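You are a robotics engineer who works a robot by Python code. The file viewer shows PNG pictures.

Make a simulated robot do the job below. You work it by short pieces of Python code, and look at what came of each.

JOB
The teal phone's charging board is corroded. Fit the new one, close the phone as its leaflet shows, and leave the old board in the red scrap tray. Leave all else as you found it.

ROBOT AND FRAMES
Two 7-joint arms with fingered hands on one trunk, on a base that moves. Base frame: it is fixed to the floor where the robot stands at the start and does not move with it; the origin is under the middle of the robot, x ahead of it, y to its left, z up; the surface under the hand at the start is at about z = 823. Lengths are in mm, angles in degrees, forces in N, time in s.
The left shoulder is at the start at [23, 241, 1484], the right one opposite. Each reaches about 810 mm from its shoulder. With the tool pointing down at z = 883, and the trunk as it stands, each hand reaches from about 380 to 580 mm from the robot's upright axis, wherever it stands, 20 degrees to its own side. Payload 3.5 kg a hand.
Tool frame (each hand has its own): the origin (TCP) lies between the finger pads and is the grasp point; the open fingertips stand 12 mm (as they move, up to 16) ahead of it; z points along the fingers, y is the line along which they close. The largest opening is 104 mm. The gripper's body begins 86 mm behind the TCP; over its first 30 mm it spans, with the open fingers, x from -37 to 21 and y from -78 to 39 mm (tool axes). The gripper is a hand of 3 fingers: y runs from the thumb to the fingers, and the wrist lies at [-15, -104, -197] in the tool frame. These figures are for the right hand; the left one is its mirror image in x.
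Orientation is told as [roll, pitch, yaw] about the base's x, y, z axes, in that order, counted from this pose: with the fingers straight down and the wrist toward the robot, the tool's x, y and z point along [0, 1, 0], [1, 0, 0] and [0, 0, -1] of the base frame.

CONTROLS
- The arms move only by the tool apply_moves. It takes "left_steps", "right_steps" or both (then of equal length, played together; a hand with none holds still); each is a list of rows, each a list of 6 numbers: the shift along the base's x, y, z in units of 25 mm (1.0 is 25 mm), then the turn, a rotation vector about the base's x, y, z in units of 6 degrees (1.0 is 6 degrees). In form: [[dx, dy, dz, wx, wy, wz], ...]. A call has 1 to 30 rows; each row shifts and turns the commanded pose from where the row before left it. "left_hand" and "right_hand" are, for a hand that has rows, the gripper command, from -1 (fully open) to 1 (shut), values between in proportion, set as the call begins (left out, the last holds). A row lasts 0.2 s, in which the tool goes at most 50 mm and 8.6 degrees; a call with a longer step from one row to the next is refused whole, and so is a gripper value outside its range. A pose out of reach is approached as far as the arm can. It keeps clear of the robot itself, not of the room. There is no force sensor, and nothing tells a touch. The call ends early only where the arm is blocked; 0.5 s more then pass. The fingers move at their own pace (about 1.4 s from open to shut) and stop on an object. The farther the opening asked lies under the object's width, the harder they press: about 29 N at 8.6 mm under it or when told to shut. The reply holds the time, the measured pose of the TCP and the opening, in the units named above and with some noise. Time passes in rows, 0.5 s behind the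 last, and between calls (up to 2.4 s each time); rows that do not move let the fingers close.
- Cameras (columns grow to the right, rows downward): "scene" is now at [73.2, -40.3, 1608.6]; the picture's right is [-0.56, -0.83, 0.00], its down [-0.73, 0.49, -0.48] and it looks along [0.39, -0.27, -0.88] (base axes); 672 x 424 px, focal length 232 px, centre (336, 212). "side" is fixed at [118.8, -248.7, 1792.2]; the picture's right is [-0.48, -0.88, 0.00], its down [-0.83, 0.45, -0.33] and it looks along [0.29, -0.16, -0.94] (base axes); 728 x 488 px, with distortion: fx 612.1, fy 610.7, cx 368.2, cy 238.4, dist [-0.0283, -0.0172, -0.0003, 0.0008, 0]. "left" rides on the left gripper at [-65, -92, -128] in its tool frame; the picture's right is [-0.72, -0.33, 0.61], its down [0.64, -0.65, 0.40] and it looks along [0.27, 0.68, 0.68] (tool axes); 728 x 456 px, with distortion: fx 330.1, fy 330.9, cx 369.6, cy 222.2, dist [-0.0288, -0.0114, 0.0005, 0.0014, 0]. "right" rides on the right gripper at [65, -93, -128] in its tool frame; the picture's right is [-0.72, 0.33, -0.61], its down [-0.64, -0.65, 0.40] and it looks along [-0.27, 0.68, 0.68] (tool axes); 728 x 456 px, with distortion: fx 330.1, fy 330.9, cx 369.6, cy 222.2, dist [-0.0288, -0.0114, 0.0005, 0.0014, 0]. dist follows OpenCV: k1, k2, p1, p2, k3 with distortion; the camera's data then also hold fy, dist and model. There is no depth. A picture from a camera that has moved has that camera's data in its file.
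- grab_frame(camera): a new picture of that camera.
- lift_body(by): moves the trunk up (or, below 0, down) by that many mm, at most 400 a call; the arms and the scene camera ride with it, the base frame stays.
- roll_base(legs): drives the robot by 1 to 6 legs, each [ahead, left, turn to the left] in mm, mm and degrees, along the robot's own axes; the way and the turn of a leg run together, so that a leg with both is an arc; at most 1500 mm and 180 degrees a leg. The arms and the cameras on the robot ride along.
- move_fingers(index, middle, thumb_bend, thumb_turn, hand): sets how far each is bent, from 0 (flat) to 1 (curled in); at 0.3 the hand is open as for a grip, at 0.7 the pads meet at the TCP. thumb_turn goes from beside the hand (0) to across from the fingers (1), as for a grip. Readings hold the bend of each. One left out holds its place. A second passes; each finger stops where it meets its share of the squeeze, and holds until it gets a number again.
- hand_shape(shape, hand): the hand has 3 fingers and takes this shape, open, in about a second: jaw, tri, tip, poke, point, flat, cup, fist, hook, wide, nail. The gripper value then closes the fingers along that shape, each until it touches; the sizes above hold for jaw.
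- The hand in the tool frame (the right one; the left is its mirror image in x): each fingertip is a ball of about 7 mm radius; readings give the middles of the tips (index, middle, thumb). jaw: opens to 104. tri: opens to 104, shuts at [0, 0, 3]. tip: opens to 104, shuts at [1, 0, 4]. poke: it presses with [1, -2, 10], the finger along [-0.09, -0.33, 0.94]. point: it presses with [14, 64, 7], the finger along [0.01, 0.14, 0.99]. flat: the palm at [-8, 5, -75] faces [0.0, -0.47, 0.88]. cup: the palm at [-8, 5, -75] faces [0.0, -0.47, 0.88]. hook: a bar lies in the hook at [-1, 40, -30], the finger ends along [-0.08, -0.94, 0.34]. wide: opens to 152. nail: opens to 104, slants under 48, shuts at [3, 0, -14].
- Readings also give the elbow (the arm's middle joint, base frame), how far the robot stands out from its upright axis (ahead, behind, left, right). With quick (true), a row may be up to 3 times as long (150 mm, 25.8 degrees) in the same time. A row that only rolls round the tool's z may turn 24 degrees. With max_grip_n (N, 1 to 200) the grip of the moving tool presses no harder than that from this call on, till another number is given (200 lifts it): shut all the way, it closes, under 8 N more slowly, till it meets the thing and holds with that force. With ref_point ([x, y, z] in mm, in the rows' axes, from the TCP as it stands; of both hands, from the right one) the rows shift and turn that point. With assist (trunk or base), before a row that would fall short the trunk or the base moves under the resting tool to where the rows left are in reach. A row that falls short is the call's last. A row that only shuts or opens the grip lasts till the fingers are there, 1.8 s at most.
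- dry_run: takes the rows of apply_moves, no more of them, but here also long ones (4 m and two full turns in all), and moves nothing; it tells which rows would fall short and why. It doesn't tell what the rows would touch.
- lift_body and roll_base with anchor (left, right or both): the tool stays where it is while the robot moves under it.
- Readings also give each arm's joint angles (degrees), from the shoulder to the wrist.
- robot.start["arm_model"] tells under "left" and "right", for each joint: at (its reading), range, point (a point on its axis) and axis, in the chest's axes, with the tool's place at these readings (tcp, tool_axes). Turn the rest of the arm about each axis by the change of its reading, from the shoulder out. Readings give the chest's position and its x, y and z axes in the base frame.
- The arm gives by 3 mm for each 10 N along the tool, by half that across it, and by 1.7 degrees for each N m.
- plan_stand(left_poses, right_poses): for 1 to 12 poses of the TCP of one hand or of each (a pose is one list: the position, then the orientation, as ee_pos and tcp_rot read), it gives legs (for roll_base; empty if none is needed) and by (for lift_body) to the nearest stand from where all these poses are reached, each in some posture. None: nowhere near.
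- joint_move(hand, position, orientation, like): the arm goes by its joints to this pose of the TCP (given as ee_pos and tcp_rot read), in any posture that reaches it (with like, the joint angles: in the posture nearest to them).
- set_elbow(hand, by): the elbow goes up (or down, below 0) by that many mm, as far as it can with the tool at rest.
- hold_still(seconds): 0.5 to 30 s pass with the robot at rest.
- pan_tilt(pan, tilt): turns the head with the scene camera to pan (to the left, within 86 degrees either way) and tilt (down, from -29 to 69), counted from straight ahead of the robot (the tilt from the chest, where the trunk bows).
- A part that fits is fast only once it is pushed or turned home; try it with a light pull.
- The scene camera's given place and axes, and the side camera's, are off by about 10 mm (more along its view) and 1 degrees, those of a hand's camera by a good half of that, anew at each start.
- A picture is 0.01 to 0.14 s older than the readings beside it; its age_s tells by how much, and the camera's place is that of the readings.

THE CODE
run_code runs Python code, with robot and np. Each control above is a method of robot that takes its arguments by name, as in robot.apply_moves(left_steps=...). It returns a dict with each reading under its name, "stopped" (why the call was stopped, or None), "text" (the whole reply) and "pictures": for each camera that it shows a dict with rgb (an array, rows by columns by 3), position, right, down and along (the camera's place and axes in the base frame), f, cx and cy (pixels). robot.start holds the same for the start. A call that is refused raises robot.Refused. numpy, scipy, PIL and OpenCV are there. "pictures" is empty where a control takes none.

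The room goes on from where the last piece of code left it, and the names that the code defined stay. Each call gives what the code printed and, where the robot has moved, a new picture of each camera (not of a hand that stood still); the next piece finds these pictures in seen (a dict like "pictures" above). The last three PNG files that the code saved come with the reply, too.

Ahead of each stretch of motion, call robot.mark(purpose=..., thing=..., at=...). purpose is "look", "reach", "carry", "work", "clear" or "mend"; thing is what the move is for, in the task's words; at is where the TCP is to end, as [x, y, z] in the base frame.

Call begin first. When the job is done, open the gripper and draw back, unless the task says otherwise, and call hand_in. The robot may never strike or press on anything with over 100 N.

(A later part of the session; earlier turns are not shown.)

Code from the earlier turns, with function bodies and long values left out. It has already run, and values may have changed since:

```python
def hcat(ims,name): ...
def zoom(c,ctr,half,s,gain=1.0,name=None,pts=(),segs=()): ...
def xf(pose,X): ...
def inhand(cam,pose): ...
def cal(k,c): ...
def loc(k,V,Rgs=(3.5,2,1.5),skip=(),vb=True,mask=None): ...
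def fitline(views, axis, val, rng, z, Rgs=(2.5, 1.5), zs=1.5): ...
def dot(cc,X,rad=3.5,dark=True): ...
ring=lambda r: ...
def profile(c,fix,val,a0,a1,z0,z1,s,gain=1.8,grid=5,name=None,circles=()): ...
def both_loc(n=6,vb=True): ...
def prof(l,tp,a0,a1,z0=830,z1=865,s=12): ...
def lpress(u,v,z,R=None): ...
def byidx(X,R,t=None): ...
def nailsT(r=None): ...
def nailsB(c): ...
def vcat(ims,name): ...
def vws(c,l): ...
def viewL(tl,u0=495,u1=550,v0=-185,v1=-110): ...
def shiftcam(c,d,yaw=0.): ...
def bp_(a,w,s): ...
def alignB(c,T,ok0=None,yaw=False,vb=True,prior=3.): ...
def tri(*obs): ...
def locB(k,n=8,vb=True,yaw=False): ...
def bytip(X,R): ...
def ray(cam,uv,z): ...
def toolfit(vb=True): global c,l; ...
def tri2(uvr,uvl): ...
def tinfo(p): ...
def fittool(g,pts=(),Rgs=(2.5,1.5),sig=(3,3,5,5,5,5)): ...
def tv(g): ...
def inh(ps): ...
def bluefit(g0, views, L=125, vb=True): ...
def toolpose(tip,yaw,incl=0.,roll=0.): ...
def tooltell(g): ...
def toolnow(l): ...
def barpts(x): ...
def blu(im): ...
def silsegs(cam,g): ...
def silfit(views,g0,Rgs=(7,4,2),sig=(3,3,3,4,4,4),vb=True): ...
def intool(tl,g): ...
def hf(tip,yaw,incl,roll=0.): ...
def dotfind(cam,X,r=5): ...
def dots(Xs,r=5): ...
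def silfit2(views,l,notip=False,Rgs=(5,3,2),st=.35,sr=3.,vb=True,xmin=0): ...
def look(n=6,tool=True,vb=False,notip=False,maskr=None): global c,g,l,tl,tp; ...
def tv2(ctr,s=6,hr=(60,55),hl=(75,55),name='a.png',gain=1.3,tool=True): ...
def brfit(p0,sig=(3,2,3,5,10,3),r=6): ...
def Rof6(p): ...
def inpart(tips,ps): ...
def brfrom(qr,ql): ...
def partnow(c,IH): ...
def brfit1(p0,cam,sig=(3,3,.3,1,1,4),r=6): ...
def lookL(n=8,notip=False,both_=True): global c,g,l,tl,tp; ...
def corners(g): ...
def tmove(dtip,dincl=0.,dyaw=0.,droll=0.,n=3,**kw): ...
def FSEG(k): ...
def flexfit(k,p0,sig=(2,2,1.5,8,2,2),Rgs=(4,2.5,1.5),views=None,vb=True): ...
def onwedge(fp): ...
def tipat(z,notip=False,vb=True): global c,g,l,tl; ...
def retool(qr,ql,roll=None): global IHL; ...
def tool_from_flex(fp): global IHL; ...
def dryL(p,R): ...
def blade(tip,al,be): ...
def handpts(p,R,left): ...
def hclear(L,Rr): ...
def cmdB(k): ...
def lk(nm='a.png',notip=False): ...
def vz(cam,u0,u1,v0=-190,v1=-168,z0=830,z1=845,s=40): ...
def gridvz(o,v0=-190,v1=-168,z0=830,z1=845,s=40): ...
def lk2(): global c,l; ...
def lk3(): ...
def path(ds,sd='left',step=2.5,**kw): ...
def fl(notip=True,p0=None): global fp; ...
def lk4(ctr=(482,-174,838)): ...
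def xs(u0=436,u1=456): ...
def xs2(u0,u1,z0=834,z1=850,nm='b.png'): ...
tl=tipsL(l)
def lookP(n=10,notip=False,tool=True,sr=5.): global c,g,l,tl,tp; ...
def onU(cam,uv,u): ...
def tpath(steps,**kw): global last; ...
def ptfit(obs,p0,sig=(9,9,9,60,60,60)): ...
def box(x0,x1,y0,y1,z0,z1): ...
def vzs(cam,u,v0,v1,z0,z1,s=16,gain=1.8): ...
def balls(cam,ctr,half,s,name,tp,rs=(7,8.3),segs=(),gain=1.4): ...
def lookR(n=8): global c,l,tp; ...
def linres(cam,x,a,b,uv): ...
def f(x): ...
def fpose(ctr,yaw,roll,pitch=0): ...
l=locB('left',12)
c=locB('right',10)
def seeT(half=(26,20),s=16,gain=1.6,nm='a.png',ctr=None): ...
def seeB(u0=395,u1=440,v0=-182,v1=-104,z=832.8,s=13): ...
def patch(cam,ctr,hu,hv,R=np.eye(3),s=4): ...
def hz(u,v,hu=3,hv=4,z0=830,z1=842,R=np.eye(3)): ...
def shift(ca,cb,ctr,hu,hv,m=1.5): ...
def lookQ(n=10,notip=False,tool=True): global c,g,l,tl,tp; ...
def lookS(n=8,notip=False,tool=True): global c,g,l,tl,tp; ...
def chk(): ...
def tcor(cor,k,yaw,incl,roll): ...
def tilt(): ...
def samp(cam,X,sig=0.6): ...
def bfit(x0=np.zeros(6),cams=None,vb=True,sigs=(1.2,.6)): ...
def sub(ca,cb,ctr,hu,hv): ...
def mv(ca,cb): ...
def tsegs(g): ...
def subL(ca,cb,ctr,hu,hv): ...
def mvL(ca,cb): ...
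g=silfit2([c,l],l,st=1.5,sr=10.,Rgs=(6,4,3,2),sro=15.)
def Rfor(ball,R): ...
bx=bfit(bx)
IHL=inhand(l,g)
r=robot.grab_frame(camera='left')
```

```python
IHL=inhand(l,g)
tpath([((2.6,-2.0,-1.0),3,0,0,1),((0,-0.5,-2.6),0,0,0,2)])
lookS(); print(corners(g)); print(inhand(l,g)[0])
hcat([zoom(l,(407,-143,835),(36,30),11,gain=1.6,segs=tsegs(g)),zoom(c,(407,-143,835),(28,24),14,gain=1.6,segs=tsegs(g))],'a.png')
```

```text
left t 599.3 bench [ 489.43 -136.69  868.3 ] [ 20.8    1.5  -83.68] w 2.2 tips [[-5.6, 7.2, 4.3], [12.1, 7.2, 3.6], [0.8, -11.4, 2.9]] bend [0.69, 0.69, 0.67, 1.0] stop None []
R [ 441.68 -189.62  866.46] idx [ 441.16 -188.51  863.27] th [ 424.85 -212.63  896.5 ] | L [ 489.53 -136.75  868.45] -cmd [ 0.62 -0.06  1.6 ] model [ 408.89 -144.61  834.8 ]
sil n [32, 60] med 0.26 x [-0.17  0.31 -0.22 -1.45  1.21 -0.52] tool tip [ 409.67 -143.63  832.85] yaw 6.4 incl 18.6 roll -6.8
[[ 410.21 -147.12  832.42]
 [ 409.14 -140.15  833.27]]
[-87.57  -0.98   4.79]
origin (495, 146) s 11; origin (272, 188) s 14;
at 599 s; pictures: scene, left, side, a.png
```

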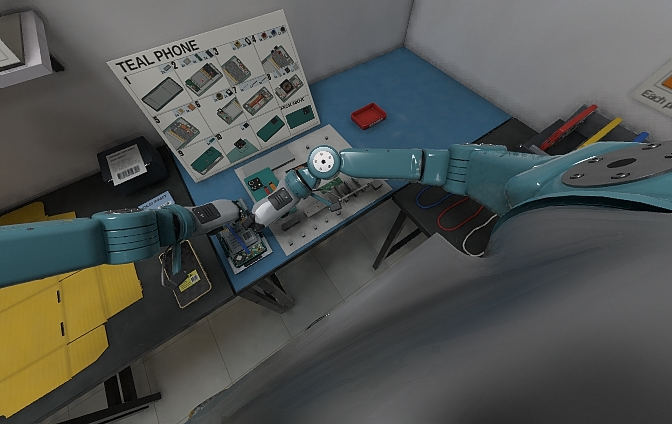

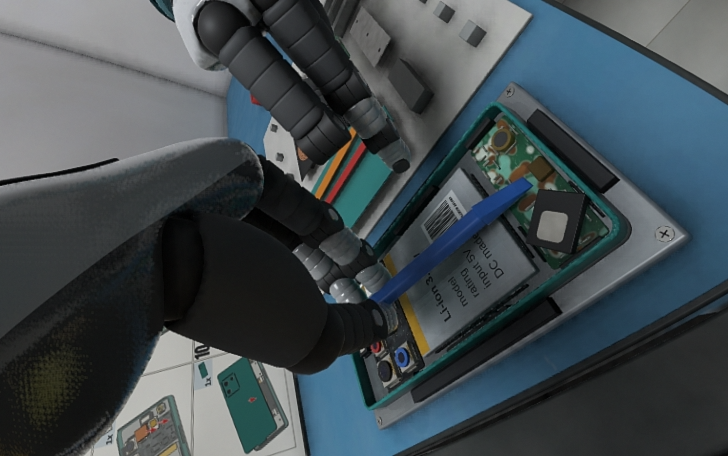

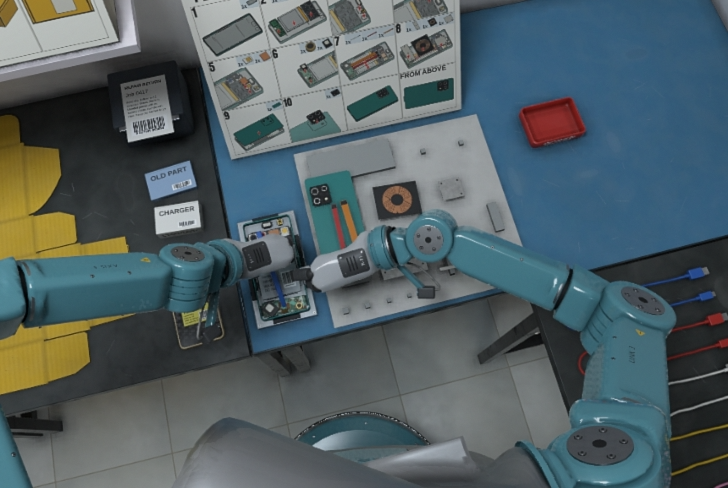

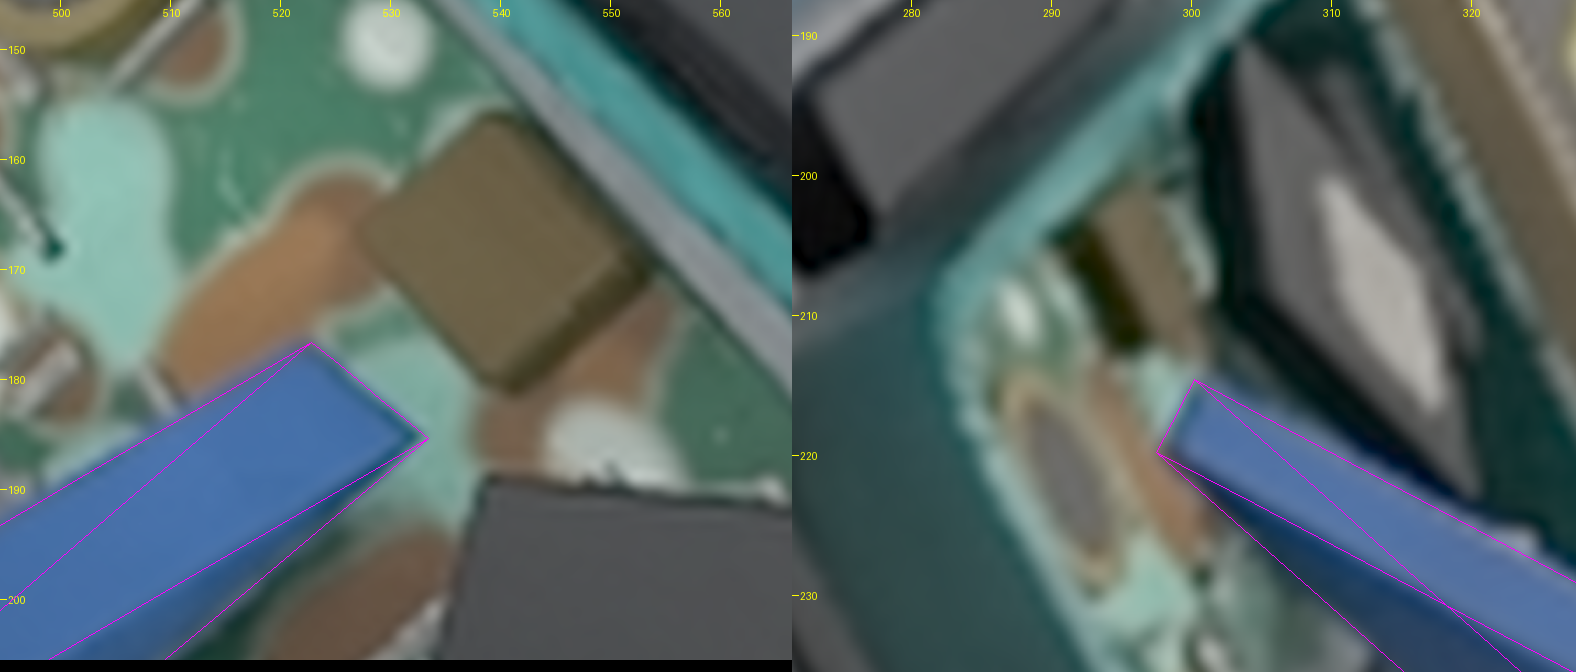

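```python
IHL=inhand(l,g)
tpath([((-3.0,-0.5,2.0),0,0,0,2)])
lookS(); print(corners(g)); print(inhand(l,g)[0]); bx=bfit(bx)
hcat([zoom(l,(407,-143,835),(36,30),11,gain=1.6,segs=tsegs(g)),zoom(c,(407,-143,835),(28,24),14,gain=1.6,segs=tsegs(g))],'a.png')
```

```text
left t 600.2 bench [ 486.23 -137.12  868.6 ] [ 21.     1.5  -83.68] w 2.2 tips [[-5.6, 7.2, 4.3], [12.1, 7.2, 3.6], [0.8, -11.4, 2.9]] bend [0.69, 0.69, 0.67, 1.0] stop None []
R [ 441.74 -189.47  866.37] idx [ 441.21 -188.36  863.18] th [ 424.91 -212.47  896.42] | L [ 486.23 -136.92  869.98] -cmd [0.32 0.28 1.13] model [ 406.42 -143.81  834.28]
sil n [29, 61] med 0.23 x [-0.06  0.08 -0.14  1.33  0.34  0.33] tool tip [ 406.82 -144.4   833.57] yaw 6.8 incl 19.1 roll -5.5
[[ 407.35 -147.9   833.23]
 [ 406.28 -140.91  833.91]]
[-87.51  -0.33   5.56]
board d [-0.26 -0.75 -0.01] yaw,roll,pitch [-2.2  0.  -0.2] rms 0.77
corners NL,FL,FR,NR [[400.5, -108.6, 832.7], [424.5, -109.5, 832.8], [421.9, -179.5, 832.7], [397.9, -178.6, 832.6]] far edge mid [[ 423.4 -138.5  832.7]]
origin (491, 153) s 11; origin (272, 188) s 14;
at 600 s; pictures: scene, left, side, a.png
```

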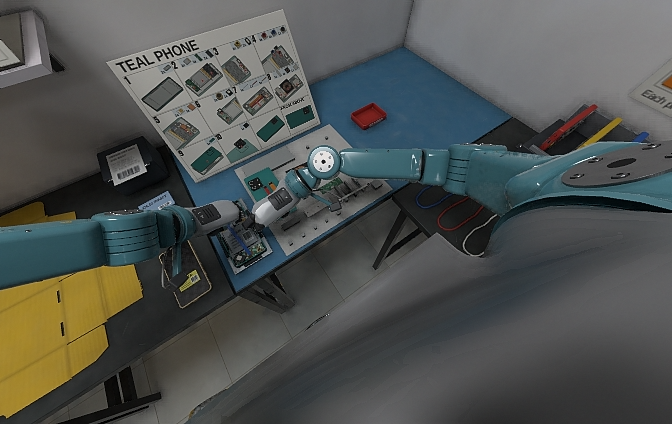

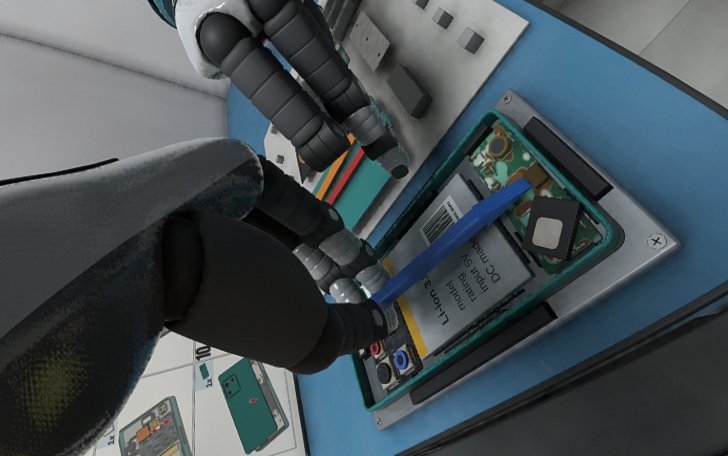

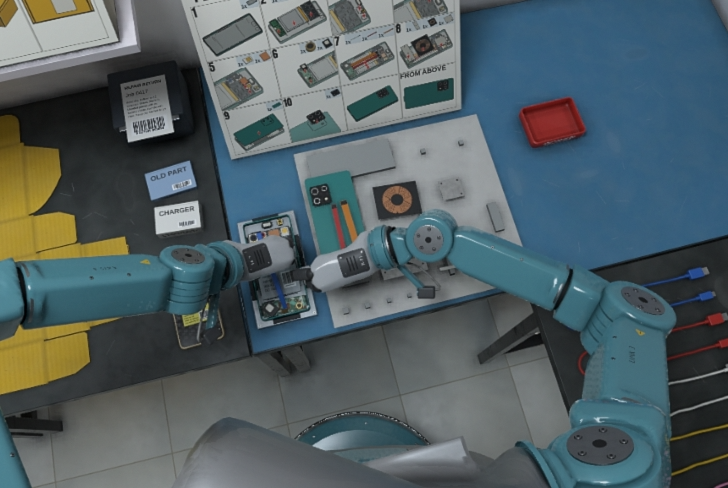

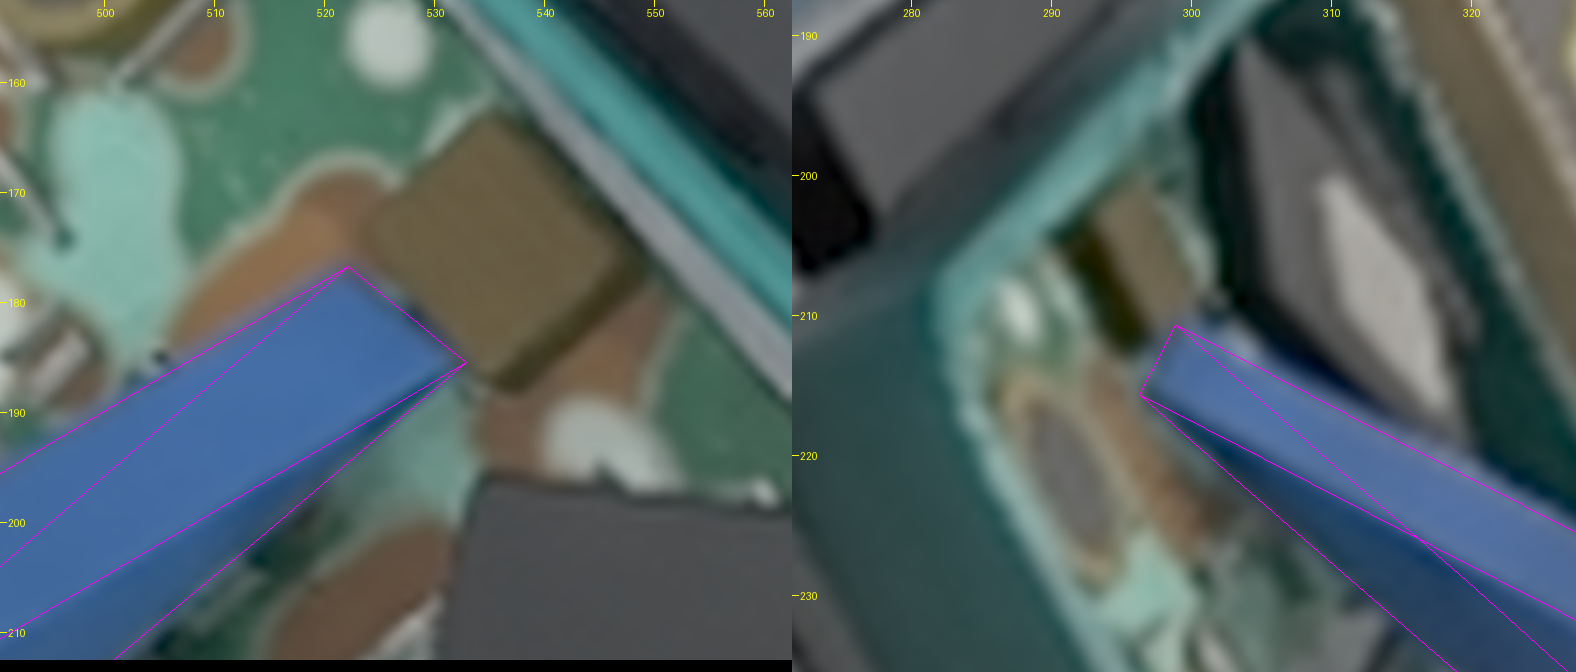

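```python
IHL=inhand(l,g)
tpath([((-2.4,0,0.3),0,0,0,2),((-0.9,0,1.6),0,0,0,2)])
lookS(); print(corners(g)); print(inhand(l,g)[0]); bx=bfit(bx)
hcat([zoom(l,(410,-143,835),(60,50),7,gain=1.6,segs=tsegs(g)),zoom(c,(410,-143,835),(35,30),12,gain=1.6,segs=tsegs(g))],'a.png')
```

```text
left t 601.2 bench [ 482.97 -138.09  871.1 ] [ 21.     1.5  -83.68] w 3.2 tips [[-5.6, 7.2, 4.3], [10.2, 7.3, 4.1], [0.8, -11.4, 2.9]] bend [0.69, 0.7, 0.67, 1.0] stop None []
R [ 441.84 -189.5   866.32] idx [ 441.32 -188.4   863.13] th [ 425.02 -212.51  896.36] | L [ 484.13 -137.76  872.09] -cmd [ 1.51 -0.57  1.33] model [ 404.76 -145.35  835.59]
sil n [30, 60] med 0.24 x [-0.53  0.27  0.13 -0.53  2.   -0.32] tool tip [ 406.37 -144.53  832.87] yaw 6.3 incl 21.1 roll -6.1
[[ 406.9  -148.02  832.49]
 [ 405.84 -141.04  833.24]]
[-86.91  -0.89   8.72]
board d [-0.33 -0.75 -0.05] yaw,roll,pitch [-2.1  0.1 -0.2] rms 0.82
corners NL,FL,FR,NR [[400.4, -108.6, 832.7], [424.4, -109.5, 832.7], [421.8, -179.5, 832.6], [397.9, -178.6, 832.6]] far edge mid [[ 423.3 -138.5  832.7]]
origin (462, 144) s 7; origin (267, 186) s 12;
at 601 s; pictures: scene, side, a.png
```

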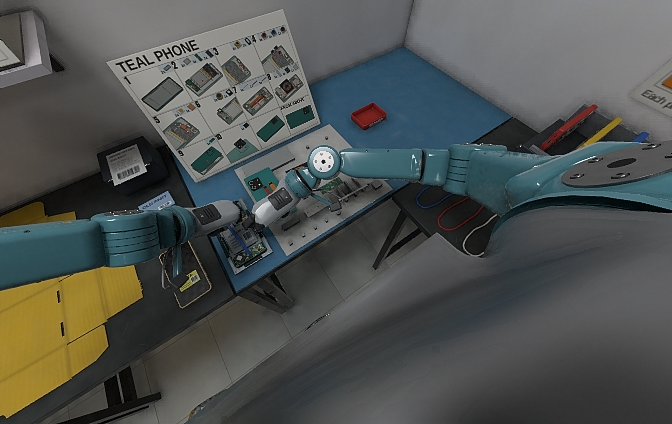

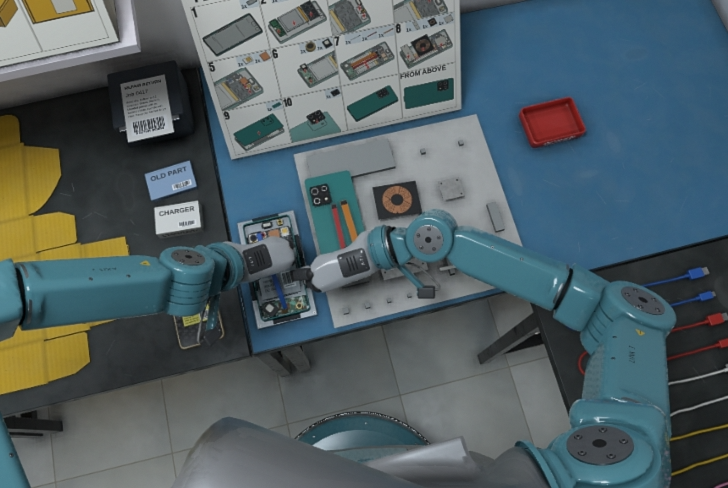

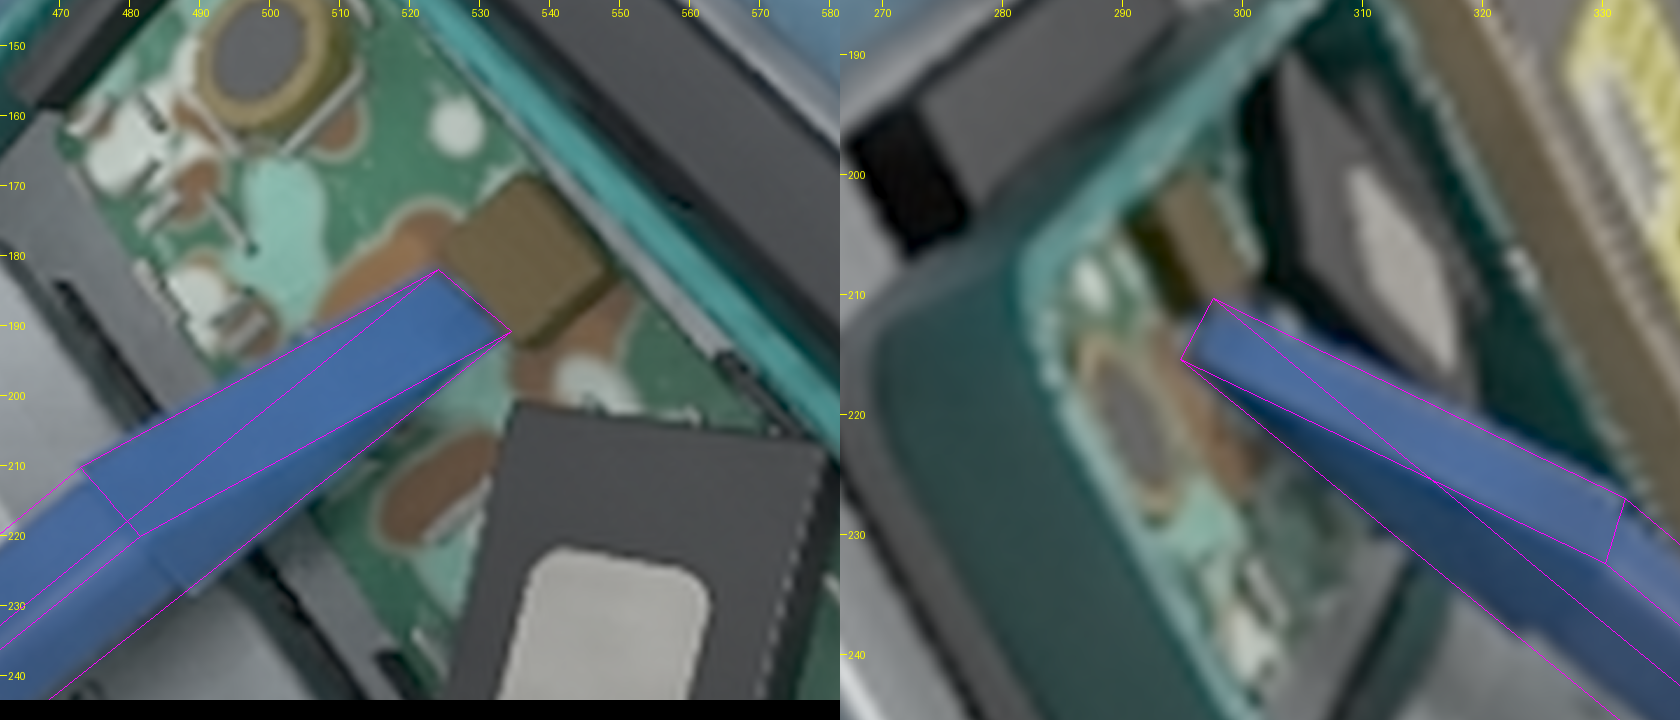

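```python
IHL=inhand(l,g)
tpath([((-1.2,0,3.0),0,0,0,3)])
lookS(); print(corners(g)); print(inhand(l,g)[0]); bx=bfit(bx)
hcat([zoom(l,(410,-143,835),(60,50),7,gain=1.6,segs=tsegs(g)),zoom(c,(410,-143,835),(35,30),12,gain=1.6,segs=tsegs(g))],'a.png')
```

```text
left t 602.1 bench [ 483.65 -137.91  873.1 ] [ 21.1    1.6  -83.68] w 3.0 tips [[-5.6, 7.2, 4.3], [10.2, 7.3, 4.1], [0.8, -11.4, 2.9]] bend [0.69, 0.7, 0.67, 1.0] stop None []
R [ 442.   -189.65  866.29] idx [ 441.47 -188.54  863.11] th [ 425.18 -212.66  896.34] | L [ 483.13 -137.38  874.06] -cmd [ 1.71 -0.18  0.31] model [ 405.37 -144.04  834.82]
sil n [27, 58] med 0.24 x [-0.21 -0.14  0.3   0.99  1.48  0.56] tool tip [ 406.55 -144.53  832.86] yaw 6.6 incl 22.6 roll -4.9
[[ 407.09 -148.03  832.56]
 [ 406.02 -141.04  833.17]]
[-86.56  -0.22  10.94]
board d [-0.35 -0.78 -0.08] yaw,roll,pitch [-2.1  0.1 -0.4] rms 0.8
corners NL,FL,FR,NR [[400.4, -108.7, 832.6], [424.3, -109.5, 832.7], [421.8, -179.5, 832.7], [397.9, -178.6, 832.5]] far edge mid [[ 423.3 -138.5  832.7]]
origin (462, 146) s 7; origin (267, 186) s 12;
at 602 s; pictures: scene, side, a.png
```

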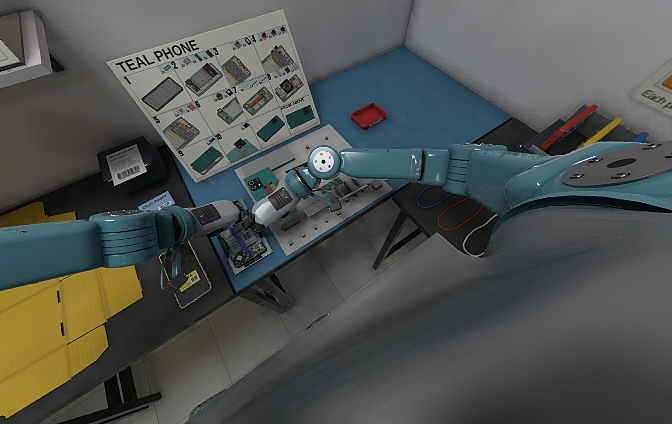

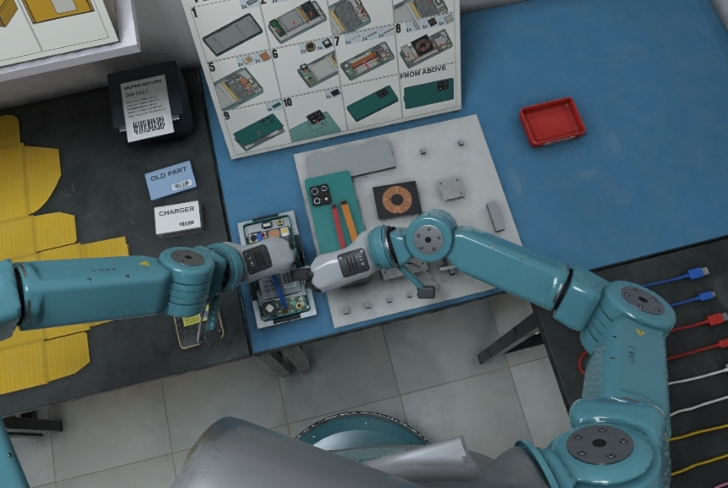

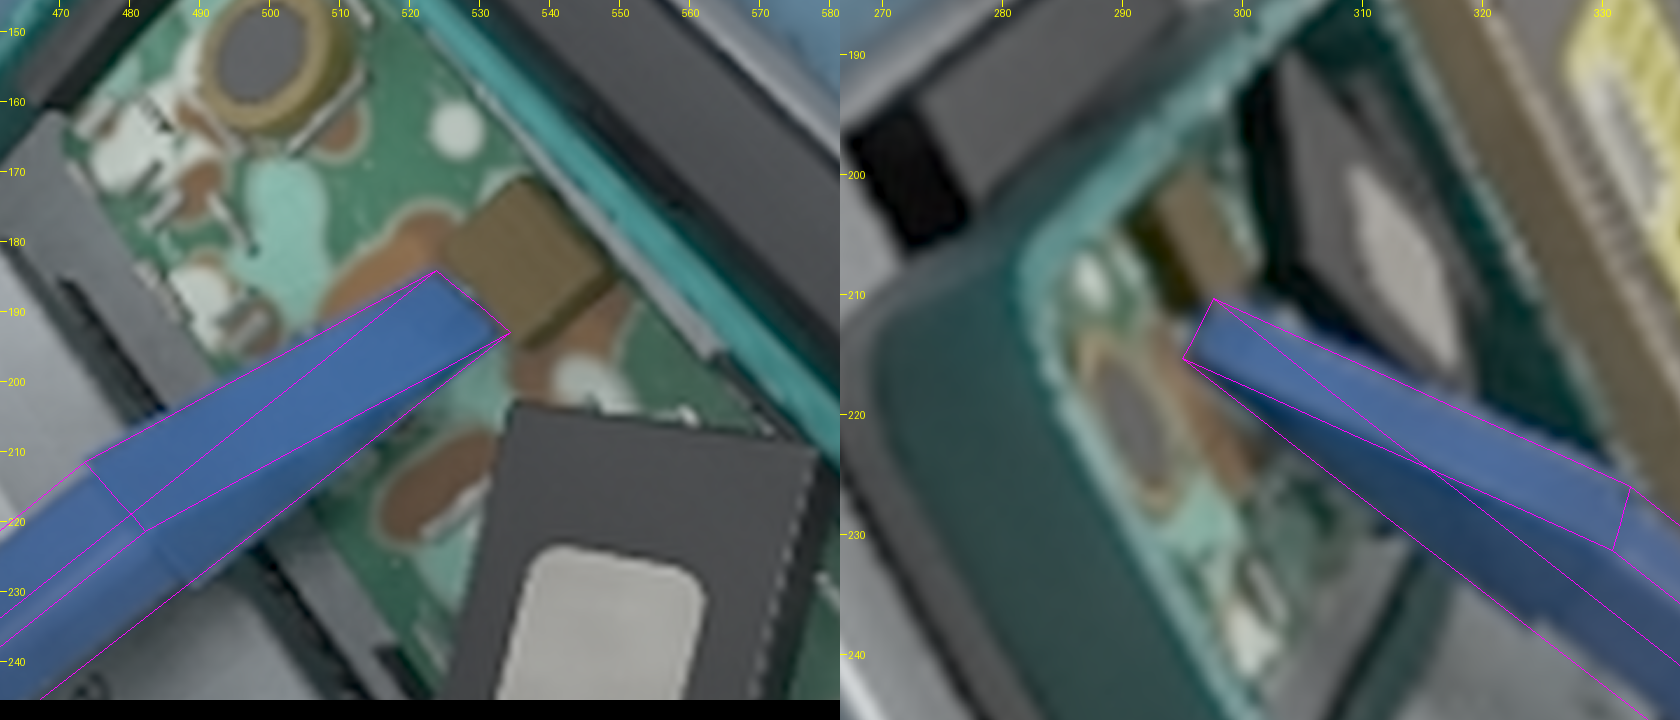

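```python
IHL=inhand(l,g)
tpath([((3.0,0,0.3),-2,0,0,1),((0,0,0.5),-10,0,4,3)])
lookS(); print(corners(g)); print(inhand(l,g)[0]); print(hclear(cmdB('left'),cmdB('right')))
hcat([zoom(l,(407,-143,835),(36,30),11,gain=1.6,segs=tsegs(g)),zoom(c,(407,-143,835),(28,24),14,gain=1.6,segs=tsegs(g))],'a.png')
```

```text
left t 603.4 bench [ 489.47 -138.02  858.9 ] [  9.    -2.2  -84.88] w 3.0 tips [[-5.6, 7.2, 4.3], [10.2, 7.3, 4.1], [0.5, -11.2, 2.9]] bend [0.69, 0.7, 0.67, 1.0] stop None []
R [ 441.8  -189.54  866.34] idx [ 441.27 -188.43  863.15] th [ 424.98 -212.54  896.4 ] | L [ 490.15 -137.2   858.28] -cmd [-0.97 -1.35  0.54] model [ 406.71 -145.33  834.13]
sil n [31, 60] med 0.20 x [ 0.71 -0.67  0.73 -3.31  1.19  0.17] tool tip [ 406.26 -144.7   832.8 ] yaw 6.5 incl 11.7 roll -4.8
[[ 406.72 -148.21  832.51]
 [ 405.8  -141.2   833.1 ]]
[-87.15  -0.94  12.16]
(np.float64(20.0), (np.int64(1), np.int64(1)), array([ 488., -170.,  899.]), array([ 421., -183.,  915.]))
origin (495, 162) s 11; origin (272, 188) s 14;
at 603 s; pictures: scene, left, side, a.png
```

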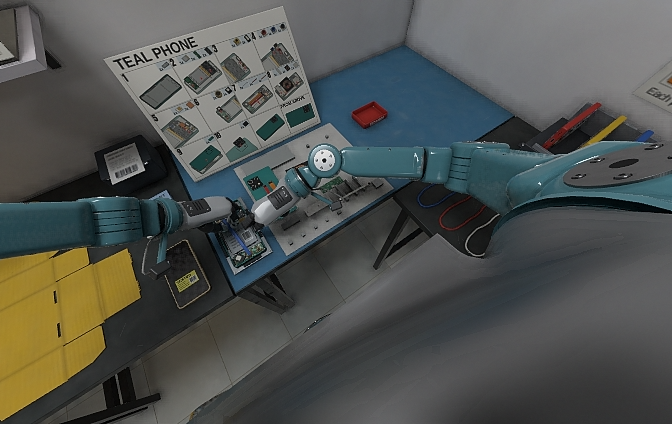

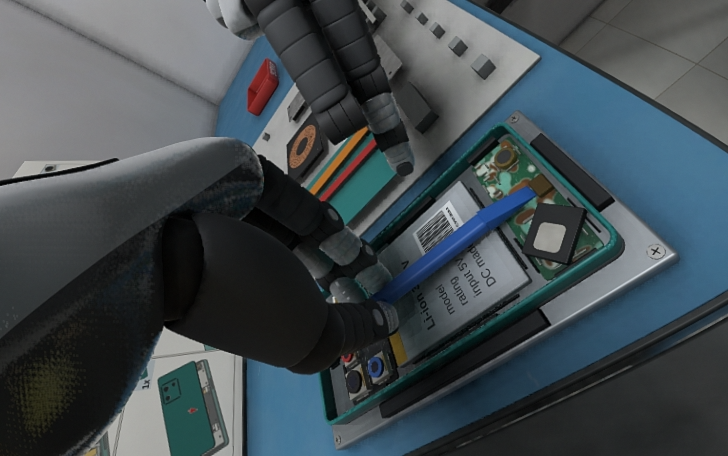

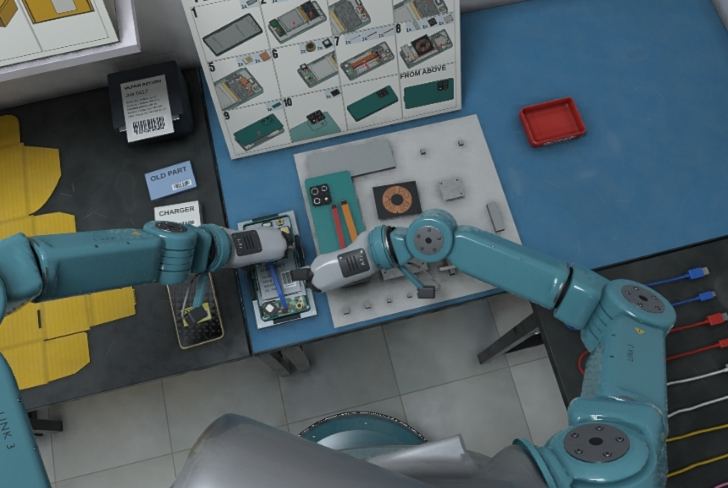

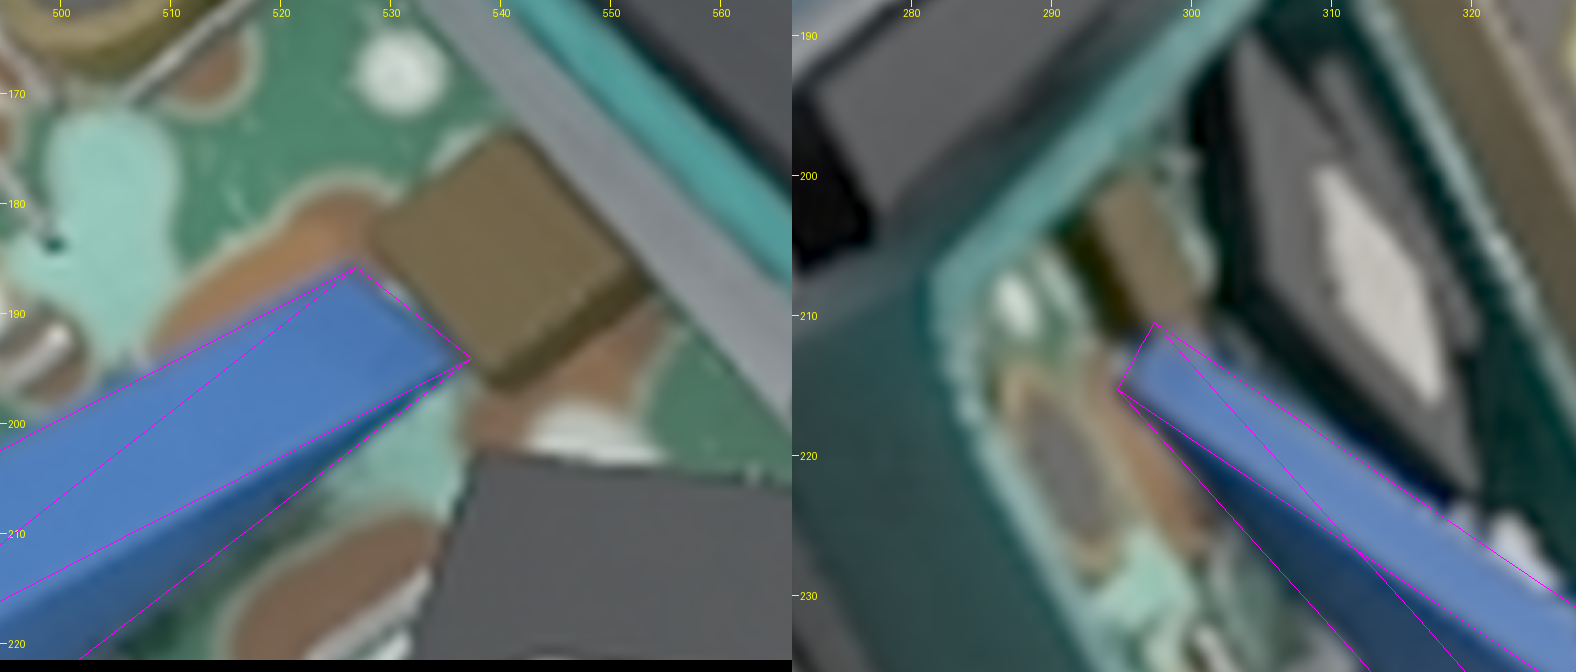

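```python
IHL=inhand(l,g)
tpath([((2.2,0,0),0,0,0,1),((0,0,1.2),-1.5,0,0,1)])
lookS(); print(corners(g)); print(inhand(l,g)[0])
hcat([zoom(l,(407,-143,835),(36,30),11,gain=1.6,segs=tsegs(g)),zoom(c,(407,-143,835),(28,24),14,gain=1.6,segs=tsegs(g))],'a.png')
```

```text
left t 604.4 bench [ 493.77 -136.68  857.8 ] [  7.5   -2.4  -84.88] w 2.4 tips [[-5.6, 7.2, 4.3], [10.2, 7.3, 4.1], [-1.4, -10.8, 2.1]] bend [0.69, 0.7, 0.67, 1.0] stop None []
R [ 441.97 -189.44  866.54] idx [ 441.45 -188.34  863.35] th [ 425.13 -212.45  896.58] | L [ 493.34 -136.32  858.35] -cmd [-0.62 -0.55  1.62] model [ 408.85 -143.88  834.94]
sil n [23, 19] med 0.40 x [  0.39   1.29   0.38 -11.85  -0.96  -2.77] tool tip [ 407.64 -140.39  837.66] yaw 3.9 incl 8.8 roll -16.8
[[ 408.03 -143.77  836.63]
 [ 407.25 -137.02  838.69]]
[-87.66  -4.41   9.2 ]
origin (501, 158) s 11; origin (272, 188) s 14;
at 604 s; pictures: scene, left, side, a.png
```

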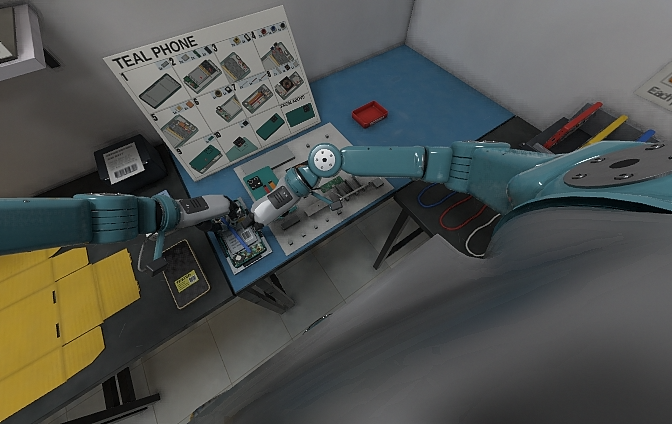

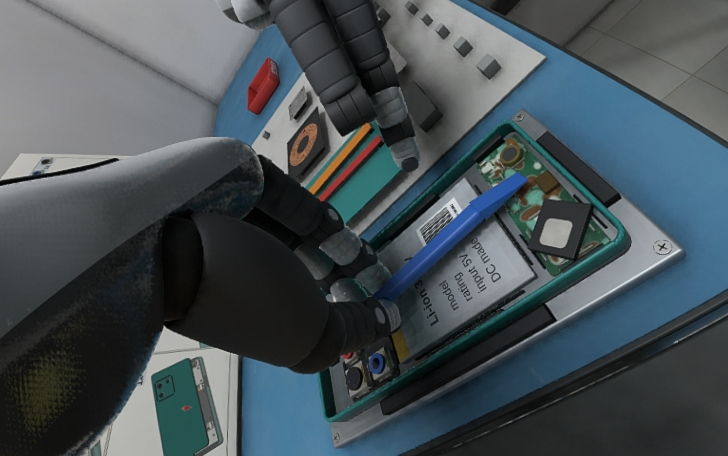

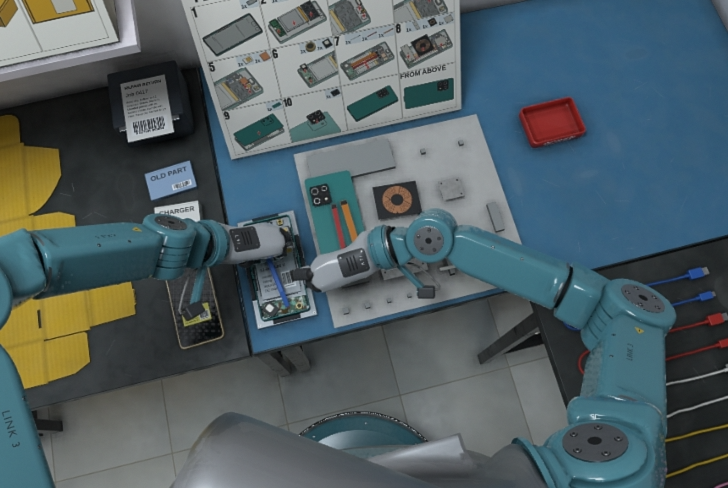

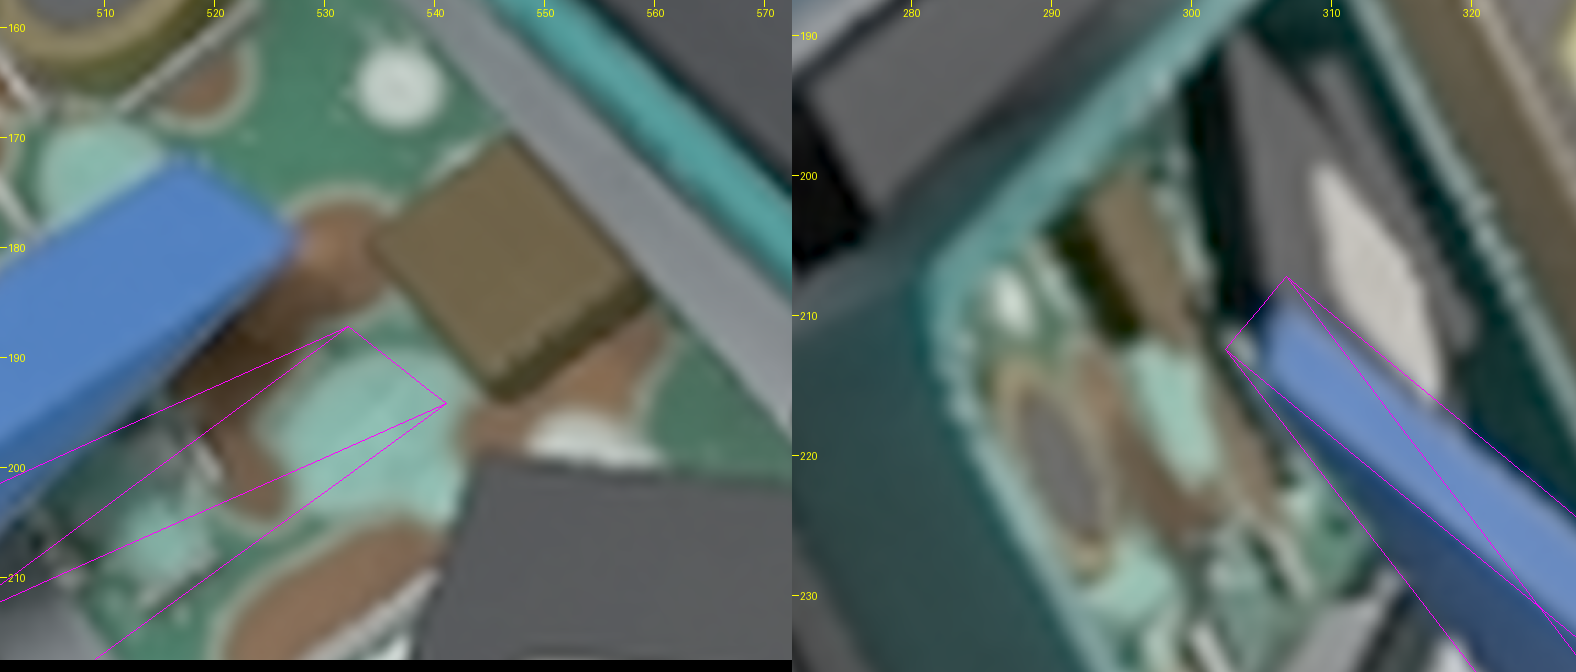

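```python
gn=retool([(305.5,213.2),(306.3,209.3)],[(517.5,171.6),(527.6,179.3)],roll=0)
g=silfit2([c,l],l,st=.7,sr=5.,Rgs=(4,3,2),sro=10.); print(corners(g)); print(inhand(l,g)[0]); IHL=inhand(l,g)
hcat([zoom(l,(440,-143,842),(110,90),4,gain=1.6,segs=tsegs(g)),zoom(c,(420,-143,838),(45,40),9,gain=1.6,segs=tsegs(g))],'a.png')
```

```text
[(array([ 407.94, -151.86,  840.89]), [0.16, 0.16]), (array([ 407.03, -145.61,  840.5 ]), [0.17, 0.17])]
tool tip [ 408.85 -143.88  834.94] yaw 6.5 incl 10.3 roll -4.7
tool tip [ 407.48 -148.74  840.35] yaw 9.3 incl 6.9 roll -0.0
sil n [27, 60] med 0.23 x [-0.04  0.02 -0.69 -2.96 -0.33  0.25] tool tip [ 407.56 -148.99  840.21] yaw 9.5 incl 6.5 roll -2.9
[[ 408.17 -152.48  840.03]
 [ 406.96 -145.5   840.39]]
[-88.21   4.25   6.92]
origin (358, 140) s 4; origin (268, 187) s 9;
at 604 s; pictures: a.png
```

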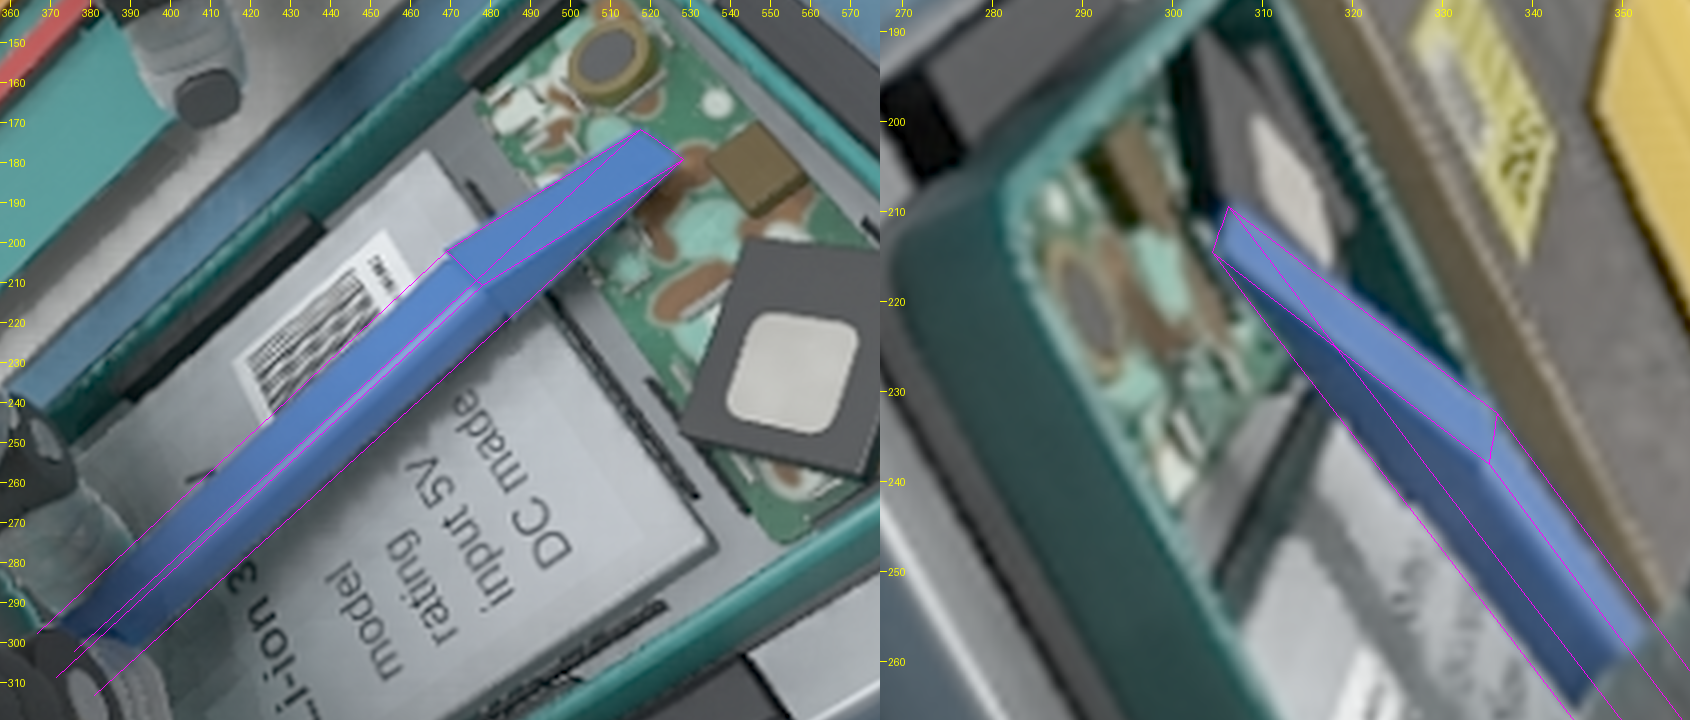

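```python
tpath([((0.8,4.6,-3.5),-1,0,0,1),((0,0,-4.2),0,0,0,2)])
lookS(tool=False); g=silfit2([c,l],l,st=1.5,sr=6.,Rgs=(9,6,4,3,2),sro=8.); print(corners(g)); print(inhand(l,g)[0]); print(tl)
hcat([zoom(l,(407,-143,835),(36,30),11,gain=1.6,segs=tsegs(g)),zoom(c,(407,-143,835),(28,24),14,gain=1.6,segs=tsegs(g))],'a.png')
```

```text
left t 605.3 bench [ 493.96 -131.15  849.9 ] [  6.6   -2.3  -84.68] w 2.4 tips [[-5.6, 7.2, 4.3], [10.2, 7.3, 4.1], [0.1, -11.3, 2.7]] bend [0.69, 0.7, 0.67, 1.0] stop None []
R [ 441.56 -189.43  866.26] idx [ 441.04 -188.33  863.07] th [ 424.73 -212.44  896.31] | L [ 494.38 -131.12  849.56] -cmd [-0.68  0.    2.05] model [ 408.34 -143.81  832.76]
sil n [37, 60] med 0.23 x [-0.25  0.31 -0.32  0.05 -1.36 -0.5 ] tool tip [ 408.27 -143.41  834.73] yaw 9.1 incl 4.3 roll -3.1
[[ 408.85 -146.9   834.54]
 [ 407.7  -139.91  834.92]]
[-88.01   3.92   4.95]
[[ 489.99 -138.93  844.94]
 [ 505.6  -137.55  846.95]
 [ 493.78 -119.94  846.45]]
origin (488, 142) s 11; origin (272, 188) s 14;
at 605 s; pictures: scene, left, side, a.png
```

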